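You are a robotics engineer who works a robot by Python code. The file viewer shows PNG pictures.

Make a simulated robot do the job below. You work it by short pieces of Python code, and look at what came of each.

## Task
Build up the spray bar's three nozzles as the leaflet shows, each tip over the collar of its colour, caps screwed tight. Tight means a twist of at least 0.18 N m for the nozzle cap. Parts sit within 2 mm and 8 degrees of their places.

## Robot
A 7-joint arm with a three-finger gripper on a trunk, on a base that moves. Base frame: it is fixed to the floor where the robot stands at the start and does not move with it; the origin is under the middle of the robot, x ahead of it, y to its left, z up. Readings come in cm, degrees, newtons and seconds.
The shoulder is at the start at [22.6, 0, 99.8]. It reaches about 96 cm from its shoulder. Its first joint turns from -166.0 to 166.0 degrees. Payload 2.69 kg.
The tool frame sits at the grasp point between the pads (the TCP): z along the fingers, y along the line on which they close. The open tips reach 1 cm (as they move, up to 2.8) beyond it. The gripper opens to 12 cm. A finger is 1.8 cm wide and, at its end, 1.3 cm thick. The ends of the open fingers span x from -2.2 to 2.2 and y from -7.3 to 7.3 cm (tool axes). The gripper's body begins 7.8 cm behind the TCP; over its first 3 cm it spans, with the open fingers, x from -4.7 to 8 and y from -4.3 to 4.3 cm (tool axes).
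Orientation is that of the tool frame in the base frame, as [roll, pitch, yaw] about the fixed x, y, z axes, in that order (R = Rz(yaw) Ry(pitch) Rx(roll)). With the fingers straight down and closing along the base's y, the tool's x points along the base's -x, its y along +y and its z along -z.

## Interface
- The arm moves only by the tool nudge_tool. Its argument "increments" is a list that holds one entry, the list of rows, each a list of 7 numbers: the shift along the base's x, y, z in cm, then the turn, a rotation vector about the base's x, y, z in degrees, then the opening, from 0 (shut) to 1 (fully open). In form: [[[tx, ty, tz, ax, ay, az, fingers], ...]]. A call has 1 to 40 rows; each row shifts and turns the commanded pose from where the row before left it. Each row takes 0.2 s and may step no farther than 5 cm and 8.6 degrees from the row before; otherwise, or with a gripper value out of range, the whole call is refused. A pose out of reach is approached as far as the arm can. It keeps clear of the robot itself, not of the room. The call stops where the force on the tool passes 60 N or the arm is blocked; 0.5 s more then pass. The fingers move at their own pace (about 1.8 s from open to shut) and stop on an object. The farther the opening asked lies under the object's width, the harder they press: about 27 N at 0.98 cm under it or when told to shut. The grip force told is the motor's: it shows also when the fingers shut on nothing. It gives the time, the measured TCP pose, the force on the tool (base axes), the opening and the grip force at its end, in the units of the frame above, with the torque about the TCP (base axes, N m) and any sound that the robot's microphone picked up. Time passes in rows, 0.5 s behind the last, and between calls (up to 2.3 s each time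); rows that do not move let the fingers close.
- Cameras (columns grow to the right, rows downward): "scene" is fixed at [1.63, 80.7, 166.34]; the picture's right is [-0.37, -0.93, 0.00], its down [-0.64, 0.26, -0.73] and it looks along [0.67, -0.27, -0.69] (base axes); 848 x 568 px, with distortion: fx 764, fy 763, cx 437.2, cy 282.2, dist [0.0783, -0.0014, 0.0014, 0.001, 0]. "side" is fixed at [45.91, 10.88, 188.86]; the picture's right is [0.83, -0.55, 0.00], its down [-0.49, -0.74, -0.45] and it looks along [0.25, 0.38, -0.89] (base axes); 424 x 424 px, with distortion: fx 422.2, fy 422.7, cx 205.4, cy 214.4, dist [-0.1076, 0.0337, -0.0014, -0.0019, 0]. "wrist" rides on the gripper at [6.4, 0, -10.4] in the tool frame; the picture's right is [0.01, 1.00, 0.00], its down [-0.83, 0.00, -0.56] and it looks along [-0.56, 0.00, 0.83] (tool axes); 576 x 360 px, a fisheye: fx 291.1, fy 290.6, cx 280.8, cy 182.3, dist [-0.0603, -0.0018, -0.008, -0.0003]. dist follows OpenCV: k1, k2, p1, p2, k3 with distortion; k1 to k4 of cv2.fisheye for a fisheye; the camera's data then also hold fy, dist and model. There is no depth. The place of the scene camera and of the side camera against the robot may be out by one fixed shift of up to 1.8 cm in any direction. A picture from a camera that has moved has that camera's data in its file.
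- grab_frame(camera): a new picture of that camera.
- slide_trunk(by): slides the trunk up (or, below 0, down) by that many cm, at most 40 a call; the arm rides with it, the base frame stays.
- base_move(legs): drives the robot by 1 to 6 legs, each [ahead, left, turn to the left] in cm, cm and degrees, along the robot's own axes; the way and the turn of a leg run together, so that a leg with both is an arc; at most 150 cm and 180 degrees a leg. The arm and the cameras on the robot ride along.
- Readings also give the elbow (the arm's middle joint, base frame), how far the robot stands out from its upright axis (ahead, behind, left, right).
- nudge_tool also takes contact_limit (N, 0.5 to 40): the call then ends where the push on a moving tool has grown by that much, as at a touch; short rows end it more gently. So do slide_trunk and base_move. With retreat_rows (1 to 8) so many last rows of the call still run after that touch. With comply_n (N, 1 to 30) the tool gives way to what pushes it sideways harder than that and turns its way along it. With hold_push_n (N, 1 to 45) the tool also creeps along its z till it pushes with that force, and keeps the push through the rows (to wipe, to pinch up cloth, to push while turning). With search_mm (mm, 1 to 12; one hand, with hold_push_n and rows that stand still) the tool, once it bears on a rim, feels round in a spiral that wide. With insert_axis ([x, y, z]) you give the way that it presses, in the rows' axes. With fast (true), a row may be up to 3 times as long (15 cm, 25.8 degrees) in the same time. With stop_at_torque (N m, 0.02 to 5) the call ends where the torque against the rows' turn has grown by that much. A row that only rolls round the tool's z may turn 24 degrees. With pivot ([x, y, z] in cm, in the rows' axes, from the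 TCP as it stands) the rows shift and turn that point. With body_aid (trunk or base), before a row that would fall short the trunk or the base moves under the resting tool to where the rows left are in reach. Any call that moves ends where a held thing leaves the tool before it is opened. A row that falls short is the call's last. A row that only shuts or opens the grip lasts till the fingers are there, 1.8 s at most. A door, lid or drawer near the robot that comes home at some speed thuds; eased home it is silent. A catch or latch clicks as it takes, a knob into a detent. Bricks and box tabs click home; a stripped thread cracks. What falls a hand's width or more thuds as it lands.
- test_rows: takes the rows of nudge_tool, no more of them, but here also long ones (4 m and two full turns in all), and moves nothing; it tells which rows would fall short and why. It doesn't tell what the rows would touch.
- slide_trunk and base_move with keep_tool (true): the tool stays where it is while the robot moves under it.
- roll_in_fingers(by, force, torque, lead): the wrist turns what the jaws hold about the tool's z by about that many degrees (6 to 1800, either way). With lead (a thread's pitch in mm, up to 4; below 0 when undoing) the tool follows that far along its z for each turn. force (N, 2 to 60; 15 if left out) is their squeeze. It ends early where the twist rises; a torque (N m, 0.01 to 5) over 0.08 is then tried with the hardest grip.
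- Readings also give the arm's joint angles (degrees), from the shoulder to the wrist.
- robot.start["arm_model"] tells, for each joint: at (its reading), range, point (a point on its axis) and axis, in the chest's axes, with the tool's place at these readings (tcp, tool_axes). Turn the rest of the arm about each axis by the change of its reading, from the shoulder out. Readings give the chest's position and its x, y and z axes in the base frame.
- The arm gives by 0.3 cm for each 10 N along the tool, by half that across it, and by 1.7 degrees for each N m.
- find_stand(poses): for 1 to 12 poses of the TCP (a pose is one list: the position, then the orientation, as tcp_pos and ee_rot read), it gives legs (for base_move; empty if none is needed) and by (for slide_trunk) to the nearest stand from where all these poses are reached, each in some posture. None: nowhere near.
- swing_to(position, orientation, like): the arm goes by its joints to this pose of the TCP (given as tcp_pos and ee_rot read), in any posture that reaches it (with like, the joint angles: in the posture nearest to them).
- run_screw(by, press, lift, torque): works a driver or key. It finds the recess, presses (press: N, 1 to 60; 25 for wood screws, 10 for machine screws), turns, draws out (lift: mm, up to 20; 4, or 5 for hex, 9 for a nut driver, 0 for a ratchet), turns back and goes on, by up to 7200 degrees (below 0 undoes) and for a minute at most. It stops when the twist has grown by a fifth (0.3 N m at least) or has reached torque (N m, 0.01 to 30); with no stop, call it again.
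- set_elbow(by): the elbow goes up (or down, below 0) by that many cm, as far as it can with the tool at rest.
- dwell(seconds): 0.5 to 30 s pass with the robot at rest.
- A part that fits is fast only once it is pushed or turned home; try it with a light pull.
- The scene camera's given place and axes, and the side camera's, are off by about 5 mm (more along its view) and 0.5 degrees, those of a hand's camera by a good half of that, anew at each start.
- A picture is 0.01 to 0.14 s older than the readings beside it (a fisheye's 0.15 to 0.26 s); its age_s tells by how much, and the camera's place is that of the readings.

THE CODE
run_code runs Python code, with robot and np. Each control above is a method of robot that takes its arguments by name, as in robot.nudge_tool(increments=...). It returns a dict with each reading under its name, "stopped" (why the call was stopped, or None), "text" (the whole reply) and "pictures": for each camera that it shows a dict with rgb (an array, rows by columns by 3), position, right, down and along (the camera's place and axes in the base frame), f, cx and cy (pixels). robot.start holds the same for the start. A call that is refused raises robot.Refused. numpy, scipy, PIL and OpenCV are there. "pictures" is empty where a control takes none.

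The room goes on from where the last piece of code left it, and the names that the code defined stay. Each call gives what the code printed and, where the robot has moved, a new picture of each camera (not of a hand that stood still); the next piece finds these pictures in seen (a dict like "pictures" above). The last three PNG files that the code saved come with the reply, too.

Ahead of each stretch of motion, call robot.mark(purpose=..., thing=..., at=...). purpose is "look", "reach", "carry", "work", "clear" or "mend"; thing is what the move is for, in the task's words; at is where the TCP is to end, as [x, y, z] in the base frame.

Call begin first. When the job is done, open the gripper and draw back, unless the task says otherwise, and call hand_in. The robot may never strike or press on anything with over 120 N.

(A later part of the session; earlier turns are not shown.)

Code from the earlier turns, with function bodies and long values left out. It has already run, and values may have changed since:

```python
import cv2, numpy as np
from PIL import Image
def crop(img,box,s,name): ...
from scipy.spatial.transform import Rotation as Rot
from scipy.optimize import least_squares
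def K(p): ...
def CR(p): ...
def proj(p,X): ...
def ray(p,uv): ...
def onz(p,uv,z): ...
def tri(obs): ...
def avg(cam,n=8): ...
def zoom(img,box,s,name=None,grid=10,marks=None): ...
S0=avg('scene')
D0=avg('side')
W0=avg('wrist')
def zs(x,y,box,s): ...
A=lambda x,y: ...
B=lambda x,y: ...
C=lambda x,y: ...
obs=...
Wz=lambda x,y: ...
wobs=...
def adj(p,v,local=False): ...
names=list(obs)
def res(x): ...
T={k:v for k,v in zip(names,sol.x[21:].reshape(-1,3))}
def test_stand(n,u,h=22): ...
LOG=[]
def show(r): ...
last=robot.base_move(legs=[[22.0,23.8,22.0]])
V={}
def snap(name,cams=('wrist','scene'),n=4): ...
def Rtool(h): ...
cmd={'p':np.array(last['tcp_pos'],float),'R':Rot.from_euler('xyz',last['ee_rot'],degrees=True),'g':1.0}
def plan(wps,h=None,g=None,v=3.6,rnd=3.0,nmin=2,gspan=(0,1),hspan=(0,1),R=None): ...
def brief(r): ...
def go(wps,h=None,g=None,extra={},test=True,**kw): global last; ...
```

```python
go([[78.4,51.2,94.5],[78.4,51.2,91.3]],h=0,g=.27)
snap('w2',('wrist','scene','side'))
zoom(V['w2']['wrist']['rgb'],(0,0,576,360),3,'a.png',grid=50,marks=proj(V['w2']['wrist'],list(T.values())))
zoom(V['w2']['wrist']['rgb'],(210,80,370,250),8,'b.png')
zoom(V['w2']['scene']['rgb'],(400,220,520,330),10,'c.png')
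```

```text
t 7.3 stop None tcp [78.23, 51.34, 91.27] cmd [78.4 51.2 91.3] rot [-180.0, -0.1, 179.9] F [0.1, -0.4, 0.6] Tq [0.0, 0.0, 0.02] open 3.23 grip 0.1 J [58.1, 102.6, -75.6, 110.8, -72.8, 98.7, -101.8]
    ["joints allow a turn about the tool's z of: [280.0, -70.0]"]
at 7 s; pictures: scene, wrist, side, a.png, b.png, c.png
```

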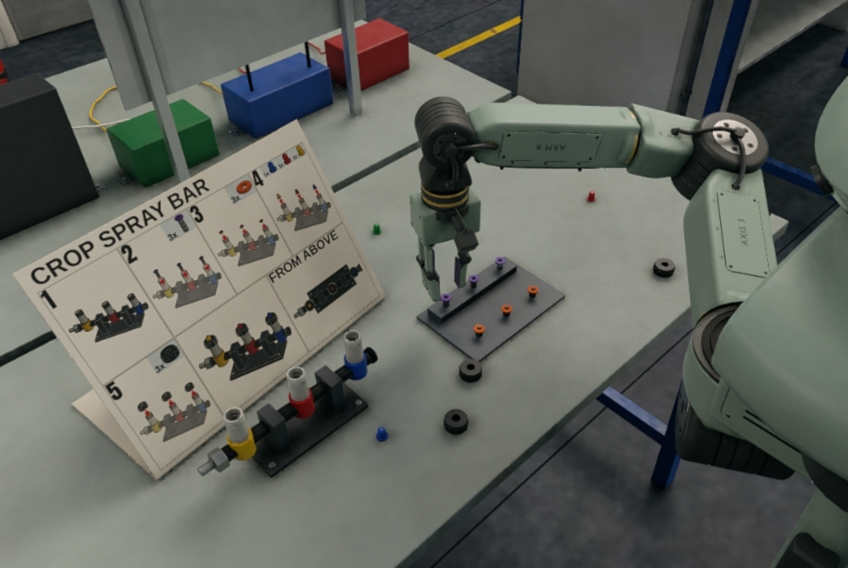

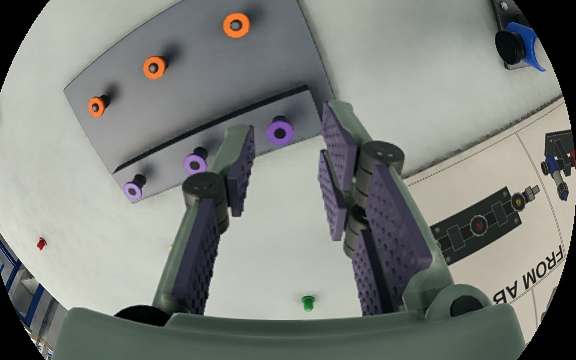

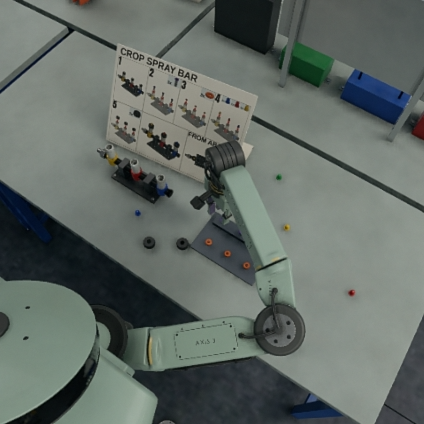

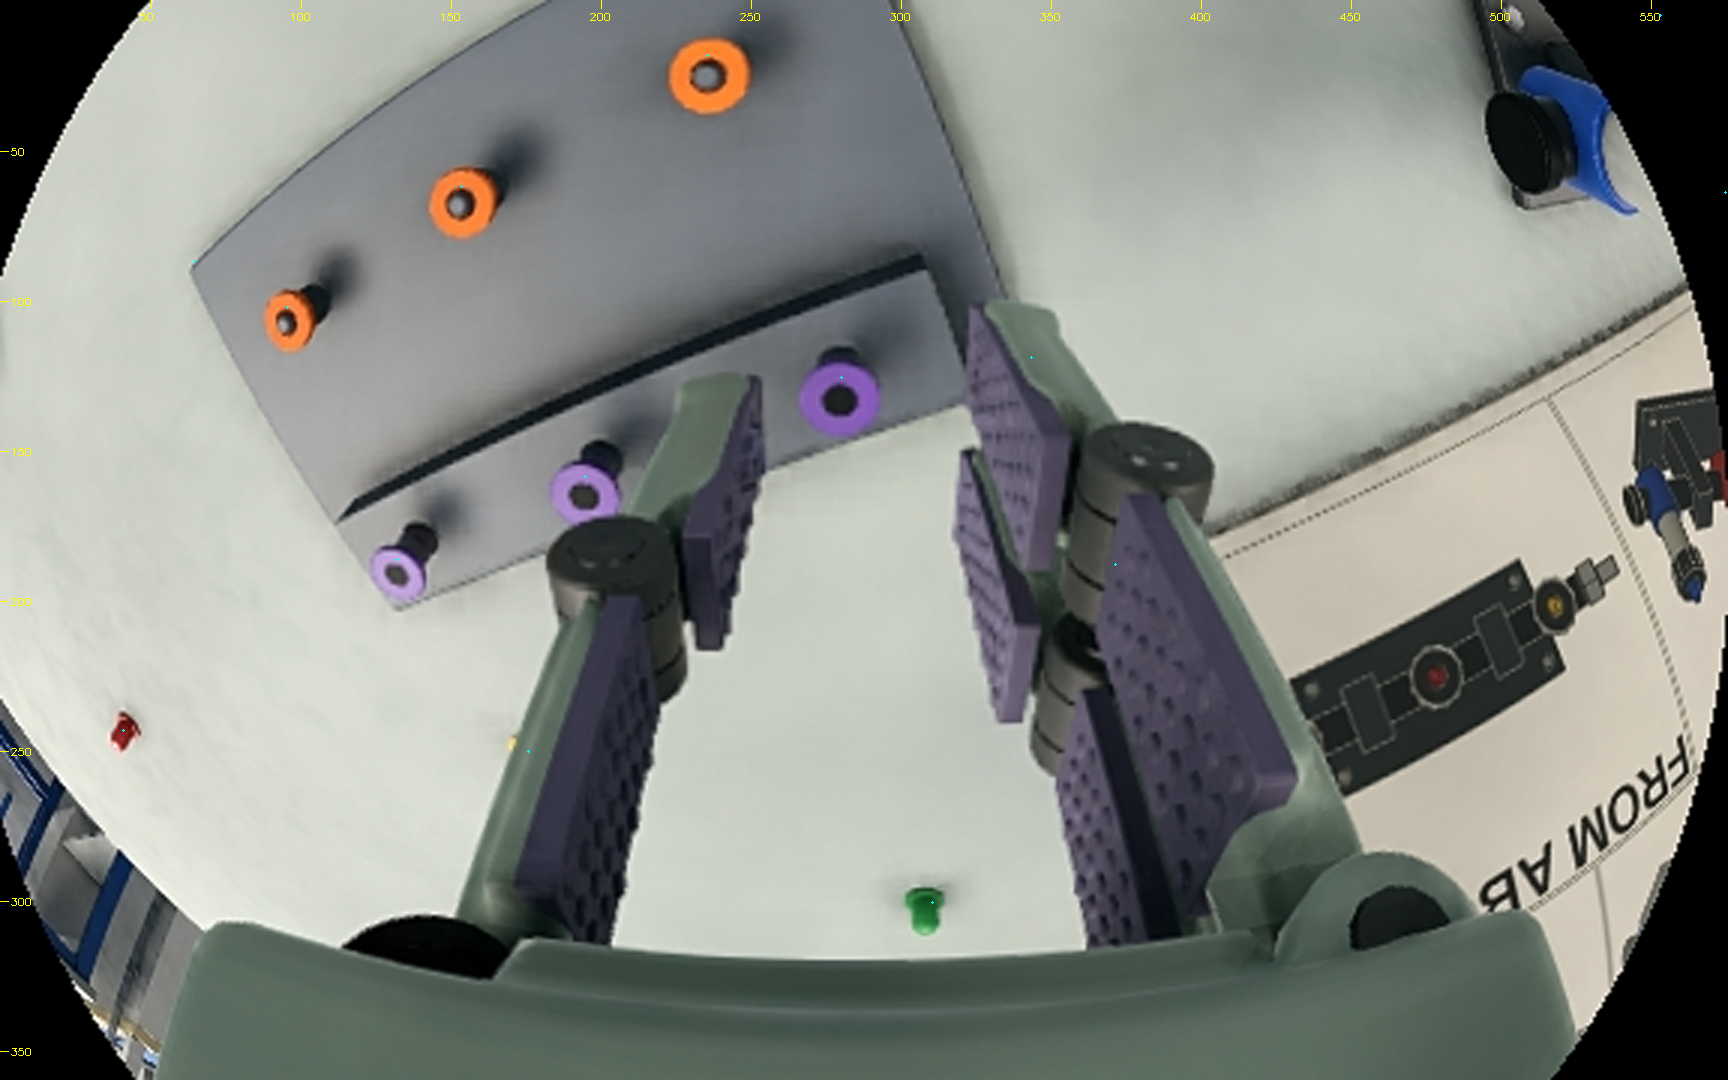

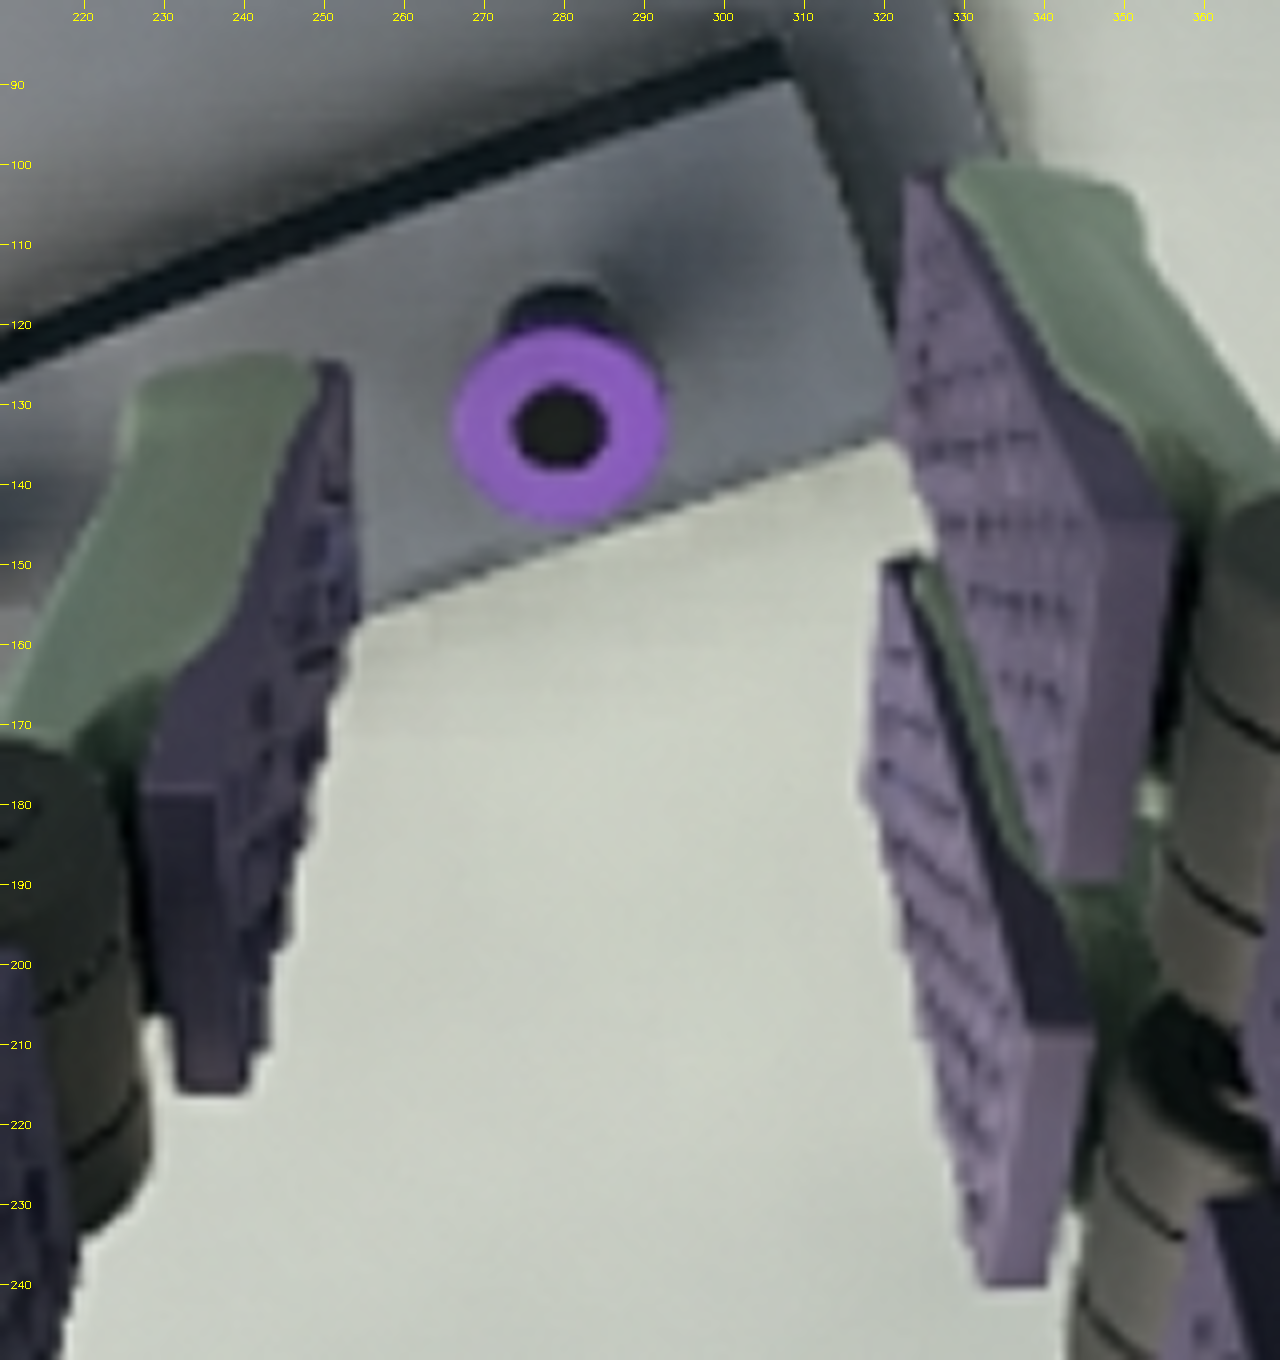

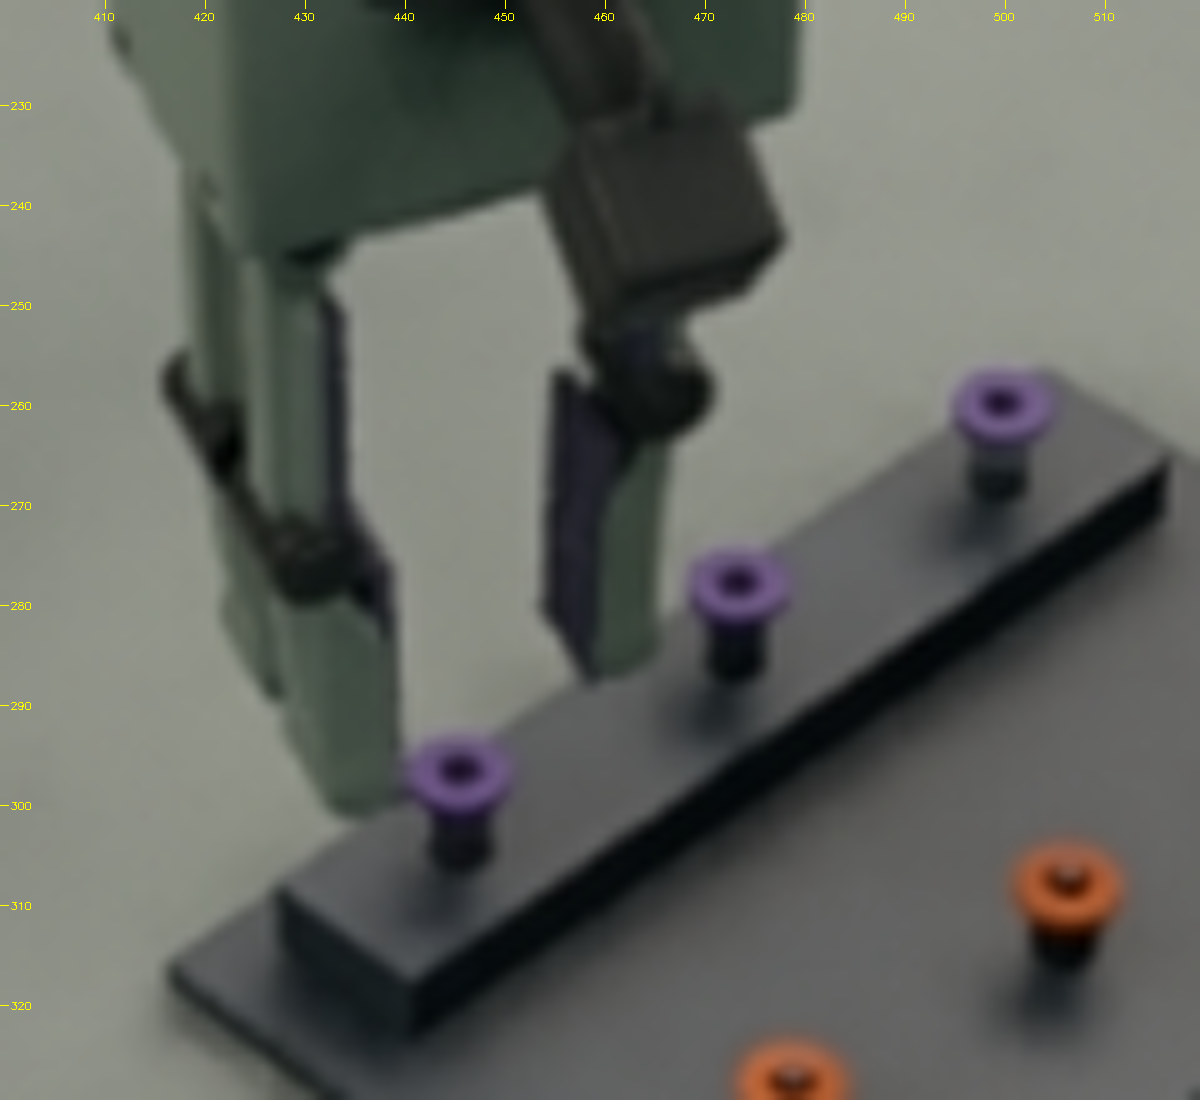

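```python
def tiles(items,name,cols=4,half=16,s=10):
    ims=[]
    for lab,p,uv in items:
        u,v=int(round(uv[0])),int(round(uv[1])); img=np.pad(p['rgb'],((60,60),(60,60),(0,0)))
        im=cv2.resize(img[v+60-half:v+60+half+1,u+60-half:u+60+half+1],None,fx=s,fy=s,interpolation=cv2.INTER_CUBIC).copy()
        cv2.circle(im,(int((uv[0]-u+half+.5)*s),int((uv[1]-v+half+.5)*s)),2,(0,255,255),-1)
        cv2.putText(im,'%s %.1f %.1f'%(lab,uv[0],uv[1]),(4,14),0,.45,(255,255,0),1); ims.append(im)
    while len(ims)%cols: ims.append(np.zeros_like(ims[0]))
    Image.fromarray(np.vstack([np.hstack(ims[i:i+cols]) for i in range(0,len(ims),cols)])).save(name)
def darkc(p,uv,r):
    g=p['rgb'].astype(float).max(2); uv=np.array(uv,float)
    yy,xx=np.mgrid[:g.shape[0],:g.shape[1]]
    for i in range(6):
        m=(xx-uv[0])**2+(yy-uv[1])**2<=r*r; vals=g[m]; lo,hi=vals.min(),np.percentile(vals,75)
        w=np.clip((hi-vals)/(hi-lo)-.25,0,.5); uv=np.array([(w*xx[m]).sum(),(w*yy[m]).sum()])/w.sum()
    return uv
Z3=lambda x,y: zs(x,y,(0,0),3); Z2=lambda x,y: zs(x,y,(0,0),2)
w1=V['w1']['wrist']; w2=V['w2']['wrist']; ws=V['stand']['wrist']
O={}
O['w1']={'c1':darkc(w1,Z3(726,185),9),'c2':darkc(w1,Z3(577,363),8),'c3':Z3(64,482),'g1':Z3(492,493),'g2':Z3(391,525),'g3':Z3(309,553),'s2':darkc(w1,Z3(449,662),3),'s3':darkc(w1,Z3(365,680),3),
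 'tB':Z3(989,258),'tY':Z3(429,769),'tR':Z3(172,722),'tG':Z3(657,883),'tray2':Z3(247,499),'plate1':Z3(1327,319),'leafBR':Z3(723,716),'nR':Z3(1260,565),'nY':Z3(1468,508)}
O['w2']={'s1':darkc(w2,Z3(840,400),9),'s2':darkc(w2,Z3(584,496),8),'s3':darkc(w2,Z3(397,575),6),'g1':Z3(709,76),'g2':Z3(463,203),'g3':Z3(288,321),'tray2':Z3(191,270),'tR':Z3(124,732),'tG':Z3(925,910)}
O['stand']={'nB':Z2(322,583),'nR':Z2(420,595),'nY':Z2(526,601),'tB':Z2(358,439),'plate2':Z2(351,477),'plate1':Z2(519,485),'leafBL':Z2(626,553)}
tiles([(k,w1,uv) for k,uv in O['w1'].items()],'a.png',cols=5,half=15,s=10)
tiles([(k,w2,uv) for k,uv in O['w2'].items()]+[(k,ws,uv) for k,uv in O['stand'].items()],'b.png',cols=5,half=15,s=10)
tiles([(k,S0,uv[0]) for k,uv in obs.items()][:16]+[(k,D0,uv[1]) for k,uv in obs.items()][:16],'c.png',cols=7,half=11,s=10)
```

```text
at 7 s; pictures: a.png, b.png, c.png
```

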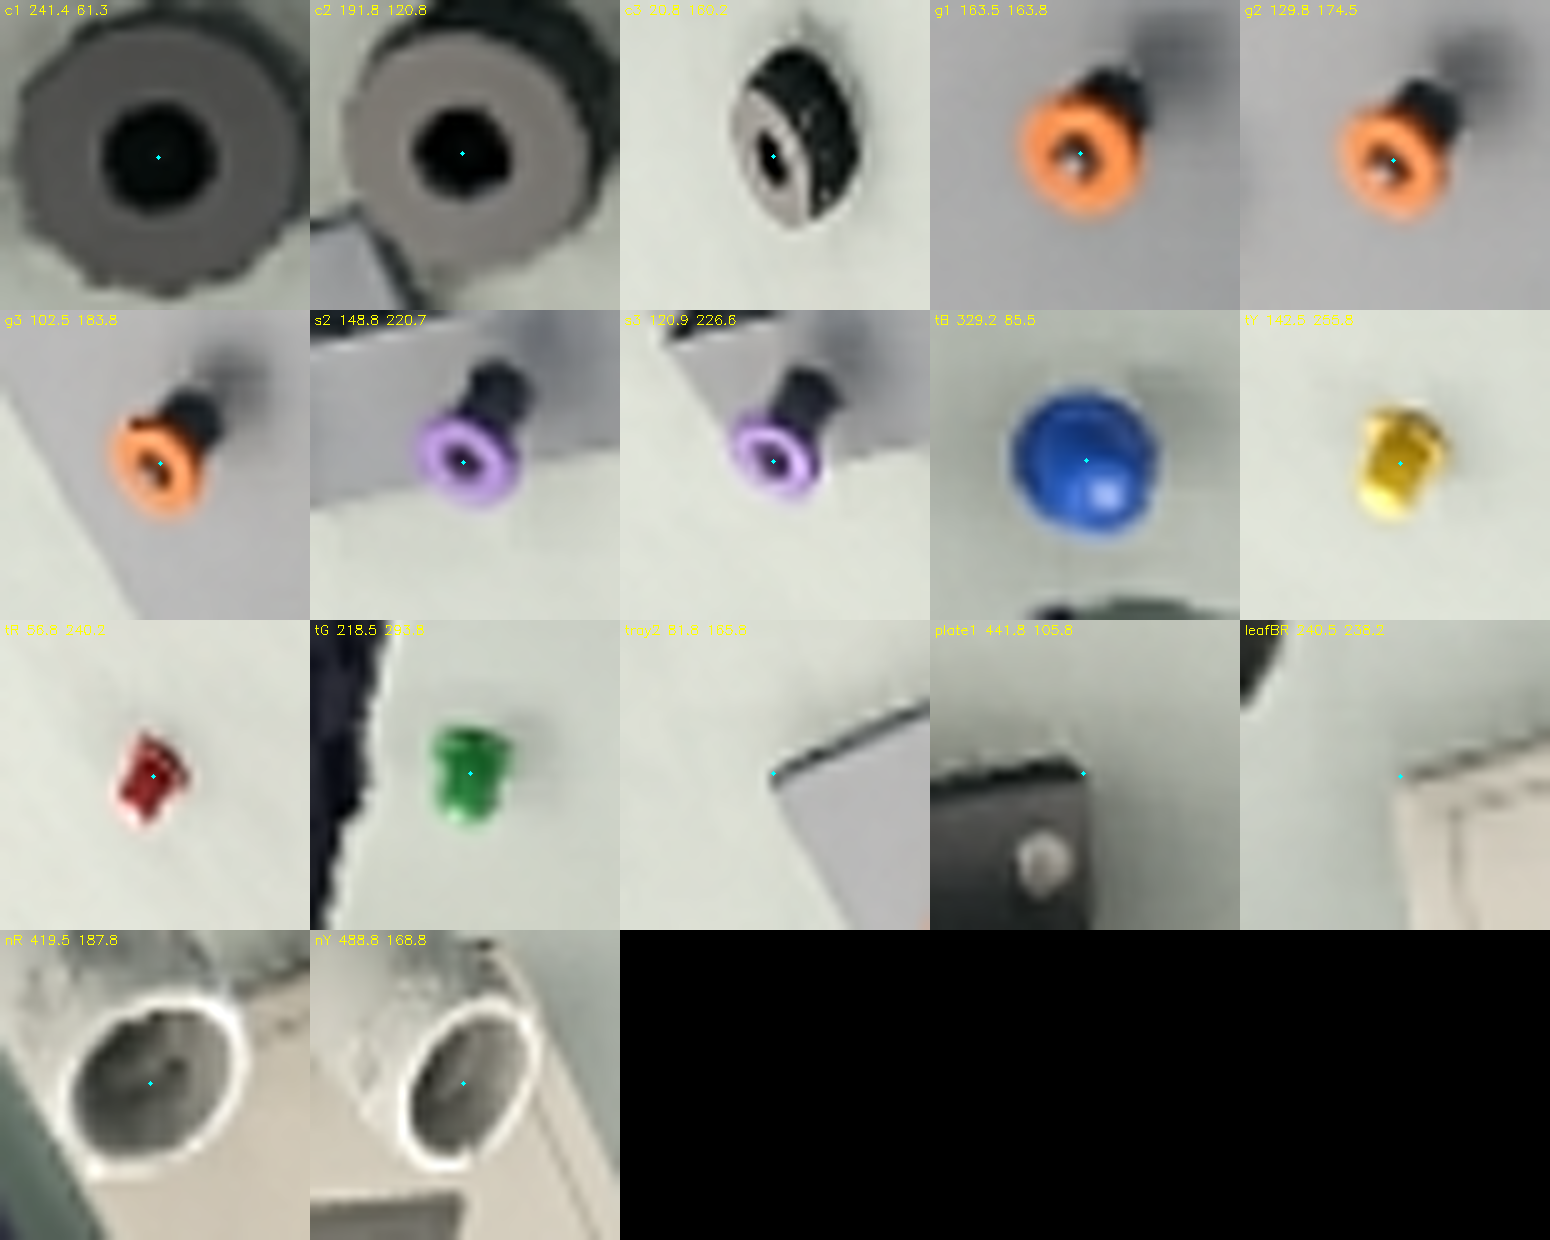

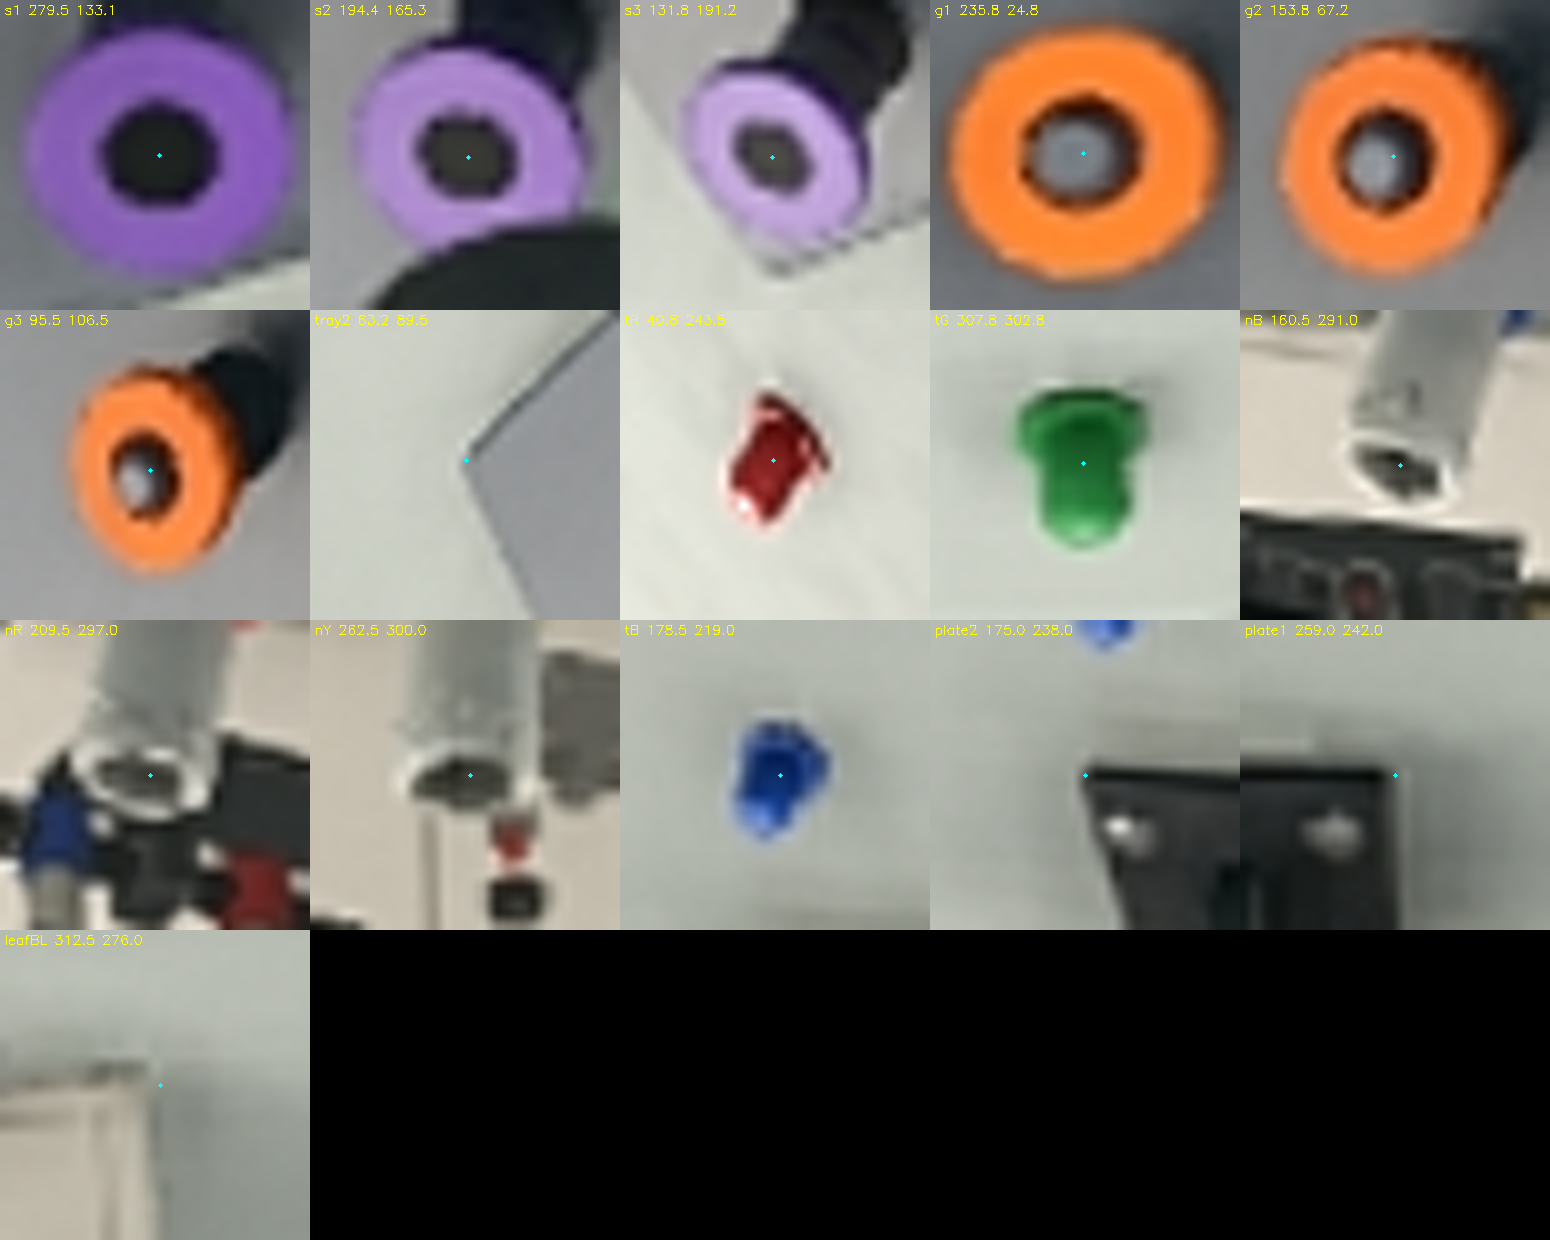

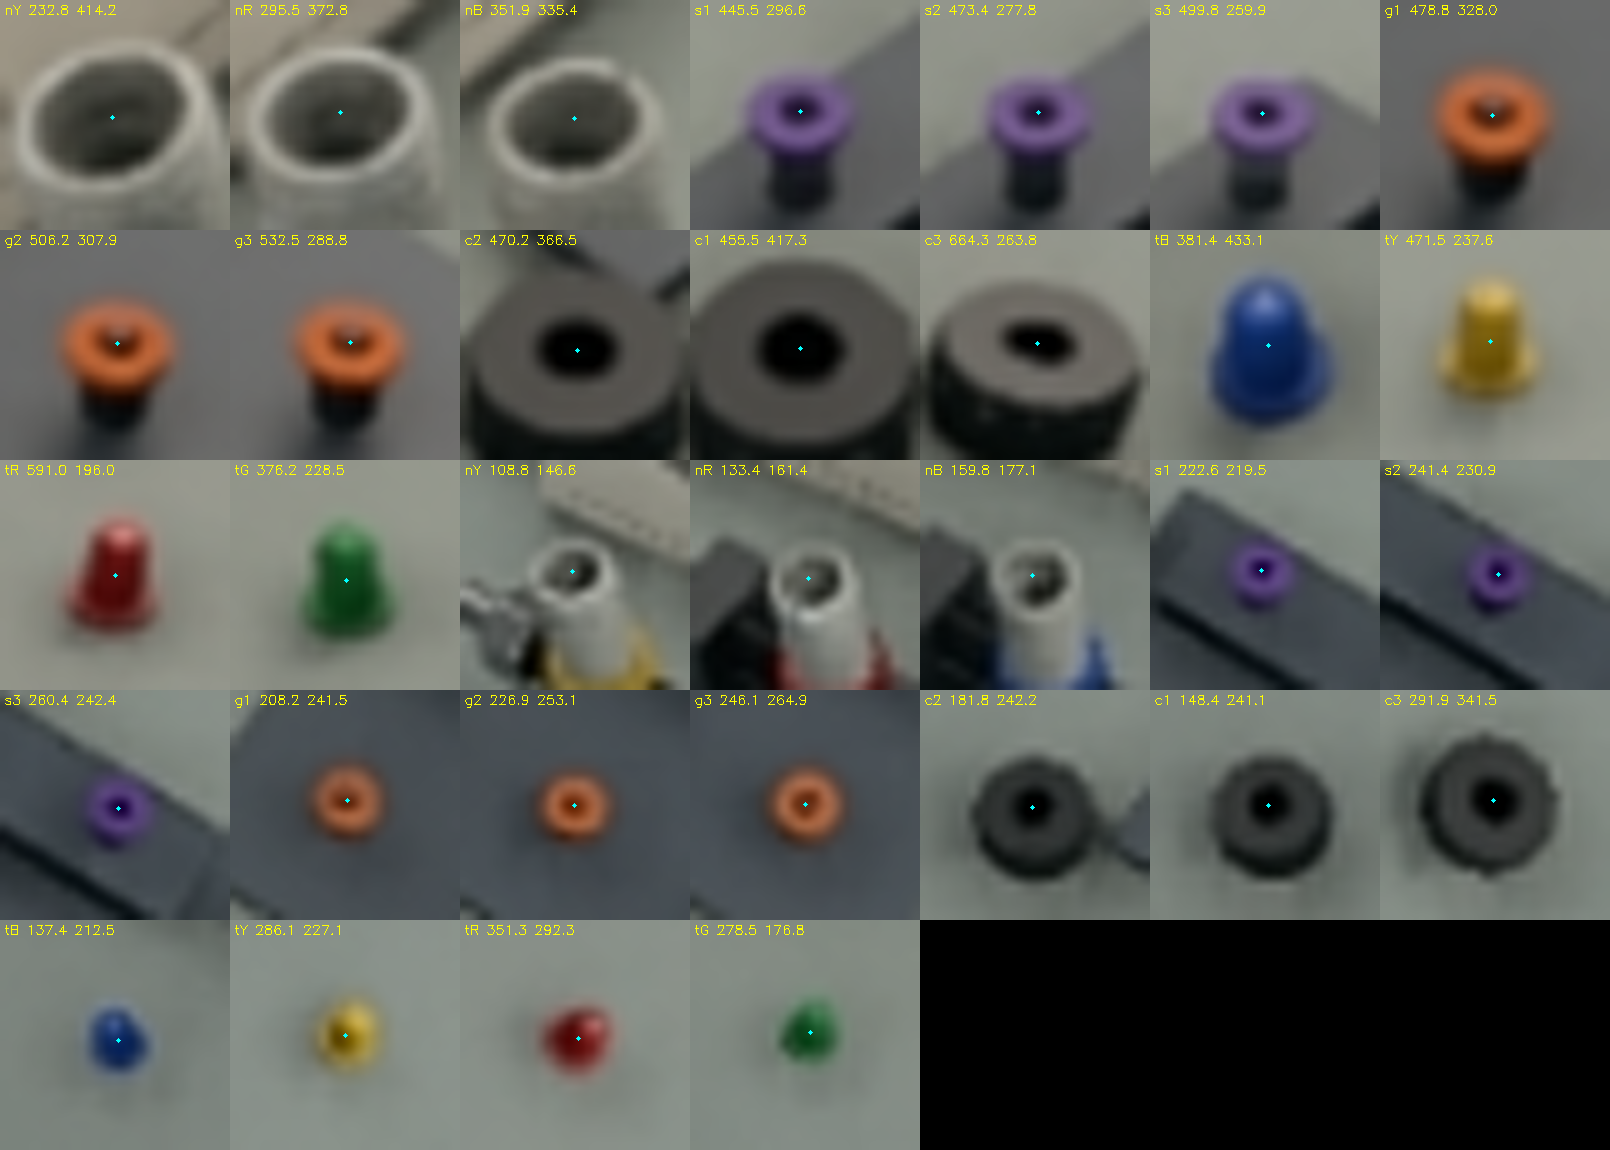

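```python
O['w1']['nR']=(419.9,188.1); O['w1']['nY']=(489.3,169.0); O['w1']['tray2']=(81.8,166.6); O['w1']['plate1']=(441.8,106.6); O['w1']['c3']=(20.8,160.4)
O['w1']['g1']=(163.5,164.1); O['w1']['g2']=(129.7,174.9); O['w1']['g3']=(102.2,184.1)
O['w2']['g1']=(235.9,24.9); O['w2']['g2']=(153.4,67.6); O['w2']['g3']=(95.1,106.8)
O['stand']['nR']=(208.6,297.0); O['stand']['nY']=(261.8,300.3); O['stand']['nB']=(160.3,291.3); O['stand']['plate1']=(258.3,242.0); del O['stand']['leafBL']
obs['nY']=((232.4,414.2),(108.7,146.6)); obs['nR']=((295.4,373.2),(133.4,161.5)); obs['nB']=((351.8,335.5),(159.9,177.2))
O['start']=wobs; V['start']={'wrist':W0,'r':robot.start}
Bz=lambda x,y: zs(x,y,(210,80),8); Cz=lambda x,y: zs(x,y,(400,220),10)
# (side, finger centre sign, edge sign, end 1=tip)
FP={(-1,0,1,1):Bz(350,366),(-1,0,-1,1):Bz(362,625),(-1,0,1,0):Bz(217,795),(-1,0,-1,0):Bz(246,1092),
    (1,1,1,1):Bz(906,176),(1,1,-1,1):Bz(893,438),(1,-1,1,1):Bz(884,566),(1,-1,-1,1):Bz(860,790),
    (1,1,1,0):Bz(1103,528),(1,1,-1,0):Bz(1056,880),(1,-1,1,0):Bz(1032,1032),(1,-1,-1,0):Bz(981,1285)}
FS={(-1,0,1,1):Cz(591,684),(-1,0,-1,1):Cz(541,608),(-1,0,-1,0):Cz(555,370)}
def toolpose(r): return np.array(r['tcp_pos'],float),Rot.from_euler('xyz',r['ee_rot'],degrees=True).as_matrix()
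# nominal camera in tool frame
cp=[];cr=[]
for k in O:
    t,R=toolpose(V[k]['r']); w=V[k]['wrist']; cp.append(R.T@(w['position']-t)); cr.append(CR(w)@R)
print(np.round(cp,3)); print(np.round(np.mean(cr,0),4))
WT=dict(W0); WT['position']=np.mean(cp,0); WT['right'],WT['down'],WT['along']=np.mean(cr,0)
def fpt(key,f):
    side,fc,e,end=key; w,d,zt,zb,half,halfb=f
    return np.array([fc*d+e*w/2,side*(half if end else halfb),zt if end else zb])
def wcam(view,mount,dv=np.zeros(6)):
    p=adj(V[view]['wrist'],mount,True)
    t,R=toolpose(V[view]['r']); Q=Rot.from_rotvec(np.radians(dv[3:])).as_matrix()
    q=dict(p); q['position']=t+dv[:3]+Q@(p['position']-t); q['right'],q['down'],q['along']=CR(p)@Q.T
    return q,t+dv[:3],Q@R
def BA(x0=None,verbose=True):
    views=list(O); nv=len(views)
    def unpack(x): return x[:3],x[3:9],x[9:15],x[15:21],x[21:27],x[27:27+6*nv].reshape(-1,6),x[27+6*nv:].reshape(-1,3)
    def res(x,dbg=False):
        sh,a,b,m,f,dv,X=unpack(x); s=adj(S0,a+np.r_[sh,0,0,0]); d=adj(D0,b+np.r_[sh,0,0,0])
        r=[sh/1.0,a[:3]/.5,a[3:]/.4,b[:3]/.5,b[3:]/.4,m[:3]/.25,m[3:]/.25,(dv[:,:3]/.07).ravel(),(dv[:,3:]/.08).ravel()]
        sg=np.array([.2 if k[0] in 'nsgc' else .7 for k in names])[:,None]
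        e1=proj(s,X)-np.array([obs[k][0] for k in names]); e2=proj(d,X)-np.array([obs[k][1] for k in names])
        r+=[(e1/sg).ravel(),(e2/sg).ravel()]
        if dbg: print('scene',np.abs(e1).mean().round(2),'side',np.abs(e2).mean().round(2))
        for i,vw in enumerate(views):
            w,t,R=wcam(vw,m,dv[i]); idx=[names.index(k) for k in O[vw]]
            e=proj(w,X[idx])-np.array(list(O[vw].values())); r.append((e/(sg[idx]*1.4)).ravel())
            if dbg: print(vw,dv[i].round(2),{k:tuple(np.round(q,1).tolist()) for k,q in zip(O[vw],e)})
            if vw=='w2':
                e=proj(s,[t+R@fpt(k,f) for k in FS])-np.array(list(FS.values())); r.append((e/.5).ravel())
                if dbg: print('FS',e.round(1).tolist())
        e=proj(adj(WT,m,True),[fpt(k,f) for k in FP])-np.array(list(FP.values())); r.append((e/.5).ravel())
        if dbg: print('FP',e.round(1).tolist())
        r.append([(f[0]-1.8)/.1,(f[1]+f[0]/2-2.2)/.05,(f[4]-1.615)/.04,(f[5]-1.615)/.04])
        for grp,s_ in((('c1','c2','c3'),.02),(('tB','tY','tR','tG'),.1),(('s1','s2','s3'),.02),(('g1','g2','g3'),.02),(('nB','nR','nY'),.01)):
            zz=np.array([X[names.index(k),2] for k in grp]); r.append((zz-zz.mean())/s_)
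        r.append((X[names.index('nY')]+X[names.index('nB')]-2*X[names.index('nR')])/.01)
        return np.concatenate(r)
    x0=np.r_[np.zeros(21),1.8,1.3,2.6,-1.5,1.615,1.615,np.zeros(6*nv),np.array([T[k] for k in names]).ravel()]
    sol=least_squares(res,x0,loss='soft_l1',f_scale=1.5)
    if verbose: res(sol.x,True)
    sh,a,b,m,f,dv,X=unpack(sol.x)
    cov=np.linalg.inv(sol.jac.T@sol.jac); sd=np.sqrt(np.diag(cov))
    print('cost',sol.cost,'mount',m.round(3),sd[15:21].round(3),'finger',f.round(3),sd[21:27].round(3))
    return dict(S=adj(S0,a+np.r_[sh,0,0,0]),D=adj(D0,b+np.r_[sh,0,0,0]),m=m,f=f,dv=dict(zip(views,dv)),X=dict(zip(names,X)))
CAL=BA(); T=CAL['X']
for k in T: print(k,T[k].round(2))
w,t,R=wcam('w2',CAL['m'],CAL['dv']['w2']); print('s1 in tool',R.T@(T['s1']-t))
```

```text
[[  6.675  -0.186 -10.399]
 [  6.498  -0.171 -10.249]
 [  6.589  -0.034 -10.238]
 [  6.45   -0.109 -10.26 ]]
[[ 5.300e-03  1.000e+00  4.000e-04]
 [-8.313e-01  4.600e-03 -5.558e-01]
 [-5.558e-01  2.600e-03  8.313e-01]]
scene 0.13 side 0.14
w1 [-0.03  0.05 -0.08 -0.01  0.06 -0.04] {'c1': (-0.0, 0.1), 'c2': (0.2, 0.0), 'c3': (-0.4, 0.0), 'g1': (0.0, 0.1), 'g2': (-0.1, 0.1), 'g3': (-0.1, 0.1), 's2': (0.3, -0.2), 's3': (-0.0, -0.4), 'tB': (0.5, 0.8), 'tY': (-0.1, -0.5), 'tR': (-0.4, 0.2), 'tG': (0.2, -0.2), 'tray2': (-0.0, -0.2), 'plate1': (-0.4, -1.0), 'leafBR': (0.3, 0.2), 'nR': (0.0, -0.1), 'nY': (-0.0, 0.1)}
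w2 [-0.02 -0.01  0.01  0.   -0.01  0.13] {'s1': (0.1, -0.0), 's2': (-0.0, 0.0), 's3': (0.2, 0.1), 'g1': (-0.1, -0.1), 'g2': (-0.1, -0.1), 'g3': (0.1, 0.1), 'tray2': (-0.0, 0.3), 'tR': (0.0, 0.4), 'tG': (0.4, -0.0)}
FS [[-1.1, -0.4], [-0.6, -0.1], [-0.7, 0.1]]
stand [ 0.01  0.02  0.04 -0.   -0.04  0.02] {'nB': (-0.0, 0.1), 'nR': (-0.0, 0.1), 'nY': (0.1, -0.0), 'tB': (-0.8, 0.3), 'plate2': (0.2, -0.2), 'plate1': (-0.4, 0.3)}
start [ 0.03 -0.06  0.01 -0.01 -0.03 -0.1 ] {'s1': (-0.1, 0.5), 's2': (-0.0, 0.3), 's3': (-0.0, 0.0), 'g1': (-0.1, -0.3), 'g2': (0.0, -0.3), 'g3': (-0.2, -0.4), 'c1': (0.2, 0.0), 'c2': (-0.1, 0.1), 'c3': (0.2, 0.1), 'tray1': (-0.1, -0.6), 'tray2': (-0.3, 0.7), 'plate2': (-0.2, 0.9), 'leafBR': (-1.0, -0.4)}
FP [[0.1, 0.4], [-0.1, -0.8], [-0.2, -0.4], [0.0, 0.4], [0.5, -0.3], [-0.2, 0.0], [-0.3, -0.2], [0.3, 0.3], [-0.1, 0.3], [-0.3, -0.3], [-0.3, -0.3], [0.5, 0.4]]
cost 43.72287861892151 mount [-0.193  0.261  0.119  0.431  0.094  0.115] [0.019 0.166 0.231 0.117 0.085 0.093] finger [ 1.708  1.288  2.417 -2.151  1.625  1.816] [0.023 0.016 0.311 0.293 0.019 0.021]
nY [63.51 84.36 93.  ]
nR [66.86 76.03 93.  ]
nB [70.21 67.7  93.  ]
s1 [79.12 50.86 85.83]
s2 [81.36 45.3  85.83]
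s3 [83.57 39.76 85.84]
g1 [72.65 48.26 84.28]
g2 [74.89 42.72 84.28]
g3 [77.09 37.19 84.29]
c2 [66.72 52.2  83.76]
c1 [59.42 57.53 83.76]
c3 [74.82 14.86 83.75]
tB [61.3  67.24 82.91]
tY [93.45 40.25 82.94]
tR [95.86 15.81 82.92]
tG [101.96  54.33  82.92]
tray1 [79.83 55.37 82.69]
tray2 [75.42 32.3  82.65]
plate1 [60.77 82.09 82.7 ]
plate2 [66.69 67.46 82.57]
leafBR [85.94 58.46 82.49]
leafTR [ 98.99  65.49 108.61]
leafTL [ 79.02 102.24 108.61]
leafBL [65.79 95.16 82.64]
s1 in tool [-0.92556754 -0.47382804  5.45689282]
at 7 s; pictures: none, as the robot has not moved
```

```python
for i in range(2):
    p=robot.grab_frame(camera='wrist')['pictures']['wrist']; print(p['position'],p['right'],p['along'])
print(last['pictures']['wrist']['position'] if last['pictures'] else None, seen['wrist']['position'])
def tool_from_cam(p):
    R=CR(p).T@CR(WT); return p['position']-R@WT['position'],R
def wcam(view,mount,dv=np.zeros(6)):
    p0=V[view]['wrist'] if isinstance(view,str) else view
    p=adj(p0,mount,True); t,R=tool_from_cam(p0); Q=Rot.from_rotvec(np.radians(dv[3:])).as_matrix()
    q=dict(p); q['position']=t+dv[:3]+Q@(p['position']-t); q['right'],q['down'],q['along']=CR(p)@Q.T
    return q,t+dv[:3],Q@R
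CAL=BA(); T=CAL['X']
w,t,R=wcam('w2',CAL['m'],CAL['dv']['w2']); print('tool',t,'s1 in tool',R.T@(T['s1']-t))
def circ(c,r,n=48,ax=None):
    a=np.linspace(0,2*np.pi,n,endpoint=False); return np.array(c)+r*np.c_[np.cos(a),np.sin(a),0*a]
from scipy.ndimage import map_coordinates
def radial(p,c,rs,chan=None,n=72,ang=None):
    img=p['rgb'].astype(float); g=img.mean(2) if chan is None else img@np.array(chan,float)
    out=[]
    for r in rs:
        uv=proj(p,circ(c,r,n)); v=map_coordinates(g,[uv[:,1],uv[:,0]],order=1); out.append(v if ang is None else v[ang])
    return np.array(out)
rs=np.arange(.1,1.2,.04)
print('s1',[(round(r,2),int(v)) for r,v in zip(rs,np.median(radial(w,T['s1'],rs,[.3,-1,.7]),1))])
print('g1',[(round(r,2),int(v)) for r,v in zip(rs,np.median(radial(w,T['g1'],rs,[1,0,-1]),1))])
wa,_,_=wcam('w1',CAL['m'],CAL['dv']['w1'])
rs=np.arange(.5,1.4,.04)
print('nR',[(round(r,2),int(v)) for r,v in zip(rs,np.median(radial(wa,T['nR'],rs),1))])
print('nR scene',[(round(r,2),int(v)) for r,v in zip(rs,np.median(radial(CAL['S'],T['nR'],rs),1))])
rs=np.arange(.3,1.9,.06)
print('c1',[(round(r,2),int(v)) for r,v in zip(rs,np.median(radial(wa,T['c1'],rs),1))])
```

```text
[ 71.75  51.18 101.53] [-0.0032  1.     -0.0028] [ 5.529e-01 -5.000e-04 -8.332e-01]
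[ 71.75  51.18 101.53] [-0.0032  1.     -0.0028] [ 5.529e-01 -5.000e-04 -8.332e-01]
None [ 71.75  51.18 101.53]
scene 0.13 side 0.14
w1 [-0.03  0.05 -0.08 -0.01  0.06 -0.04] {'c1': (-0.0, 0.1), 'c2': (0.2, 0.0), 'c3': (-0.3, -0.0), 'g1': (0.0, 0.1), 'g2': (-0.1, 0.1), 'g3': (-0.1, 0.1), 's2': (0.3, -0.2), 's3': (-0.0, -0.4), 'tB': (0.4, 0.8), 'tY': (-0.1, -0.4), 'tR': (-0.4, 0.2), 'tG': (0.2, -0.2), 'tray2': (-0.0, -0.2), 'plate1': (-0.4, -1.0), 'leafBR': (0.3, 0.2), 'nR': (0.0, -0.1), 'nY': (-0.0, 0.1)}
w2 [-0.02 -0.01  0.02 -0.   -0.01  0.13] {'s1': (0.1, -0.0), 's2': (-0.1, -0.0), 's3': (0.2, 0.1), 'g1': (-0.1, -0.1), 'g2': (-0.1, -0.1), 'g3': (0.1, 0.1), 'tray2': (0.0, 0.3), 'tR': (0.1, 0.4), 'tG': (0.4, 0.0)}
FS [[-0.8, -0.4], [-0.3, -0.1], [-0.4, 0.1]]
stand [ 0.01  0.02  0.04 -0.   -0.04  0.02] {'nB': (-0.0, 0.1), 'nR': (-0.0, 0.1), 'nY': (0.1, -0.0), 'tB': (-0.8, 0.3), 'plate2': (0.2, -0.2), 'plate1': (-0.4, 0.3)}
start [ 0.03 -0.06  0.01 -0.01 -0.03 -0.1 ] {'s1': (-0.1, 0.5), 's2': (-0.0, 0.3), 's3': (-0.0, 0.0), 'g1': (-0.0, -0.3), 'g2': (0.0, -0.3), 'g3': (-0.2, -0.4), 'c1': (0.1, 0.0), 'c2': (-0.1, 0.1), 'c3': (0.2, 0.1), 'tray1': (-0.1, -0.6), 'tray2': (-0.3, 0.7), 'plate2': (-0.2, 0.9), 'leafBR': (-1.0, -0.4)}
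FP [[0.2, 0.5], [-0.1, -0.8], [-0.2, -0.4], [0.0, 0.4], [0.5, -0.3], [-0.2, 0.0], [-0.3, -0.2], [0.3, 0.3], [-0.1, 0.3], [-0.3, -0.3], [-0.3, -0.3], [0.5, 0.4]]
cost 41.65039939444374 mount [-0.193  0.24   0.119  0.428  0.101  0.115] [0.019 0.163 0.229 0.117 0.085 0.093] finger [ 1.713  1.292  2.466 -2.114  1.628  1.822] [0.023 0.016 0.306 0.289 0.019 0.02 ]
tool [78.24354575 51.25555593 91.23625704] s1 in tool [-0.87724233 -0.39088203  5.41862244]
s1 [(np.float64(0.1), -3), (np.float64(0.14), -2), (np.float64(0.18), 0), (np.float64(0.22), 3), (np.float64(0.26), 12), (np.float64(0.3), 24), (np.float64(0.34), 38), (np.float64(0.38), 52), (np.float64(0.42), 63), (np.float64(0.46), 70), (np.float64(0.5), 73), (np.float64(0.54), 74), (np.float64(0.58), 74), (np.float64(0.62), 74), (np.float64(0.66), 72), (np.float64(0.7), 68), (np.float64(0.74), 59), (np.float64(0.78), 46), (np.float64(0.82), 30), (np.float64(0.86), 17), (np.float64(0.9), 8), (np.float64(0.94), 3), (np.float64(0.98), 1), (np.float64(1.02), 1), (np.float64(1.06), 1), (np.float64(1.1), 1), (np.float64(1.14), 1), (np.float64(1.18), 1)]
g1 [(np.float64(0.1), -11), (np.float64(0.14), -7), (np.float64(0.18), 0), (np.float64(0.22), 12), (np.float64(0.26), 31), (np.float64(0.3), 61), (np.float64(0.34), 100), (np.float64(0.38), 139), (np.float64(0.42), 170), (np.float64(0.46), 191), (np.float64(0.5), 201), (np.float64(0.54), 205), (np.float64(0.58), 206), (np.float64(0.62), 204), (np.float64(0.66), 198), (np.float64(0.7), 182), (np.float64(0.74), 152), (np.float64(0.78), 113), (np.float64(0.82), 69), (np.float64(0.86), 33), (np.float64(0.9), 9), (np.float64(0.94), -2), (np.float64(0.98), -6), (np.float64(1.02), -8), (np.float64(1.06), -8), (np.float64(1.1), -8), (np.float64(1.14), -8), (np.float64(1.18), -8)]
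nR [(np.float64(0.5), 90), (np.float64(0.54), 90), (np.float64(0.58), 91), (np.float64(0.62), 92), (np.float64(0.66), 94), (np.float64(0.7), 97), (np.float64(0.74), 103), (np.float64(0.78), 111), (np.float64(0.82), 124), (np.float64(0.86), 151), (np.float64(0.9), 174), (np.float64(0.94), 199), (np.float64(0.98), 217), (np.float64(1.02), 219), (np.float64(1.06), 214), (np.float64(1.1), 207), (np.float64(1.14), 197), (np.float64(1.18), 192), (np.float64(1.22), 186), (np.float64(1.26), 184), (np.float64(1.3), 178), (np.float64(1.34), 176), (np.float64(1.38), 174)]
nR scene [(np.float64(0.5), 62), (np.float64(0.54), 63), (np.float64(0.58), 65), (np.float64(0.62), 67), (np.float64(0.66), 70), (np.float64(0.7), 76), (np.float64(0.74), 85), (np.float64(0.78), 96), (np.float64(0.82), 108), (np.float64(0.86), 125), (np.float64(0.9), 139), (np.float64(0.94), 149), (np.float64(0.98), 155), (np.float64(1.02), 158), (np.float64(1.06), 153), (np.float64(1.1), 146), (np.float64(1.14), 137), (np.float64(1.18), 130), (np.float64(1.22), 123), (np.float64(1.26), 120), (np.float64(1.3), 118), (np.float64(1.34), 117), (np.float64(1.38), 117)]
c1 [(np.float64(0.3), 8), (np.float64(0.36), 6), (np.float64(0.42), 6), (np.float64(0.48), 12), (np.float64(0.54), 27), (np.float64(0.6), 46), (np.float64(0.66), 66), (np.float64(0.72), 80), (np.float64(0.78), 83), (np.float64(0.84), 81), (np.float64(0.9), 80), (np.float64(0.96), 80), (np.float64(1.02), 80), (np.float64(1.08), 80), (np.float64(1.14), 80), (np.float64(1.2), 80), (np.float64(1.26), 79), (np.float64(1.32), 79), (np.float64(1.38), 77), (np.float64(1.44), 73), (np.float64(1.5), 73), (np.float64(1.56), 86), (np.float64(1.62), 107), (np.float64(1.68), 125), (np.float64(1.74), 135), (np.float64(1.8), 137), (np.float64(1.86), 137)]
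at 7 s; pictures: none, as the robot has not moved
```

```python
M=CAL['m']; FG=CAL['f']; ZT=FG[2]
def wnow(n=3):
    p=avg('wrist',n); w,t,R=wcam(p,M); return w,t,R
WC=adj(WT,M,True)   # calibrated wrist camera in the tool frame
def intool(p): q=dict(WC); q['rgb']=p['rgb']; return q
d=R@(R.T@(T['s1']-t)-np.array([0,.065,ZT-.42]))
tgt=cmd['p']+d; print(tgt)
robot.mark(purpose='reach',thing='strainer',at=[float(x) for x in tgt])
go([tgt+[0,0,1.5],tgt],v=1.5)
snap('g1',('wrist','scene'))
w,t,R=wcam('g1',M); print(t,R.T@(T['s1']-t))
uv=darkc(w,proj(w,T['s1'])[0],10); X=onz(w,uv,T['s1'][2])[0]; print(uv,X,R.T@(X-t))
zoom(w['rgb'],(210,80,370,250),8,'a.png',marks=np.r_[proj(w,circ(X,.8)),proj(WC,[[0,0.065,ZT-.42]])])
zoom(V['g1']['scene']['rgb'],(400,230,520,340),10,'b.png')
```

```text
[79.26616866 50.73609139 87.92610797]
t 8.5 stop None tcp [79.23, 50.92, 87.95] cmd [79.27 50.74 87.93] rot [-179.9, -0.1, 179.9] F [-0.1, 0.4, -0.6] Tq [0.01, 0.02, 0.0] open 3.23 grip 0.0 J [58.5, 100.0, -79.1, 111.2, -76.4, 96.5, -102.9]
    ["joints allow a turn about the tool's z of: [280.0, -70.0]"]
[79.41381126 50.88449173 87.79107871] [ 0.30711879 -0.03128026  1.97595984]
[287.62931603 142.63099631] [79.21528139 50.88743595 85.8157276 ] [0.19484964 0.0046184  1.97571432]
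at 9 s; pictures: scene, wrist, side, a.png, b.png
```

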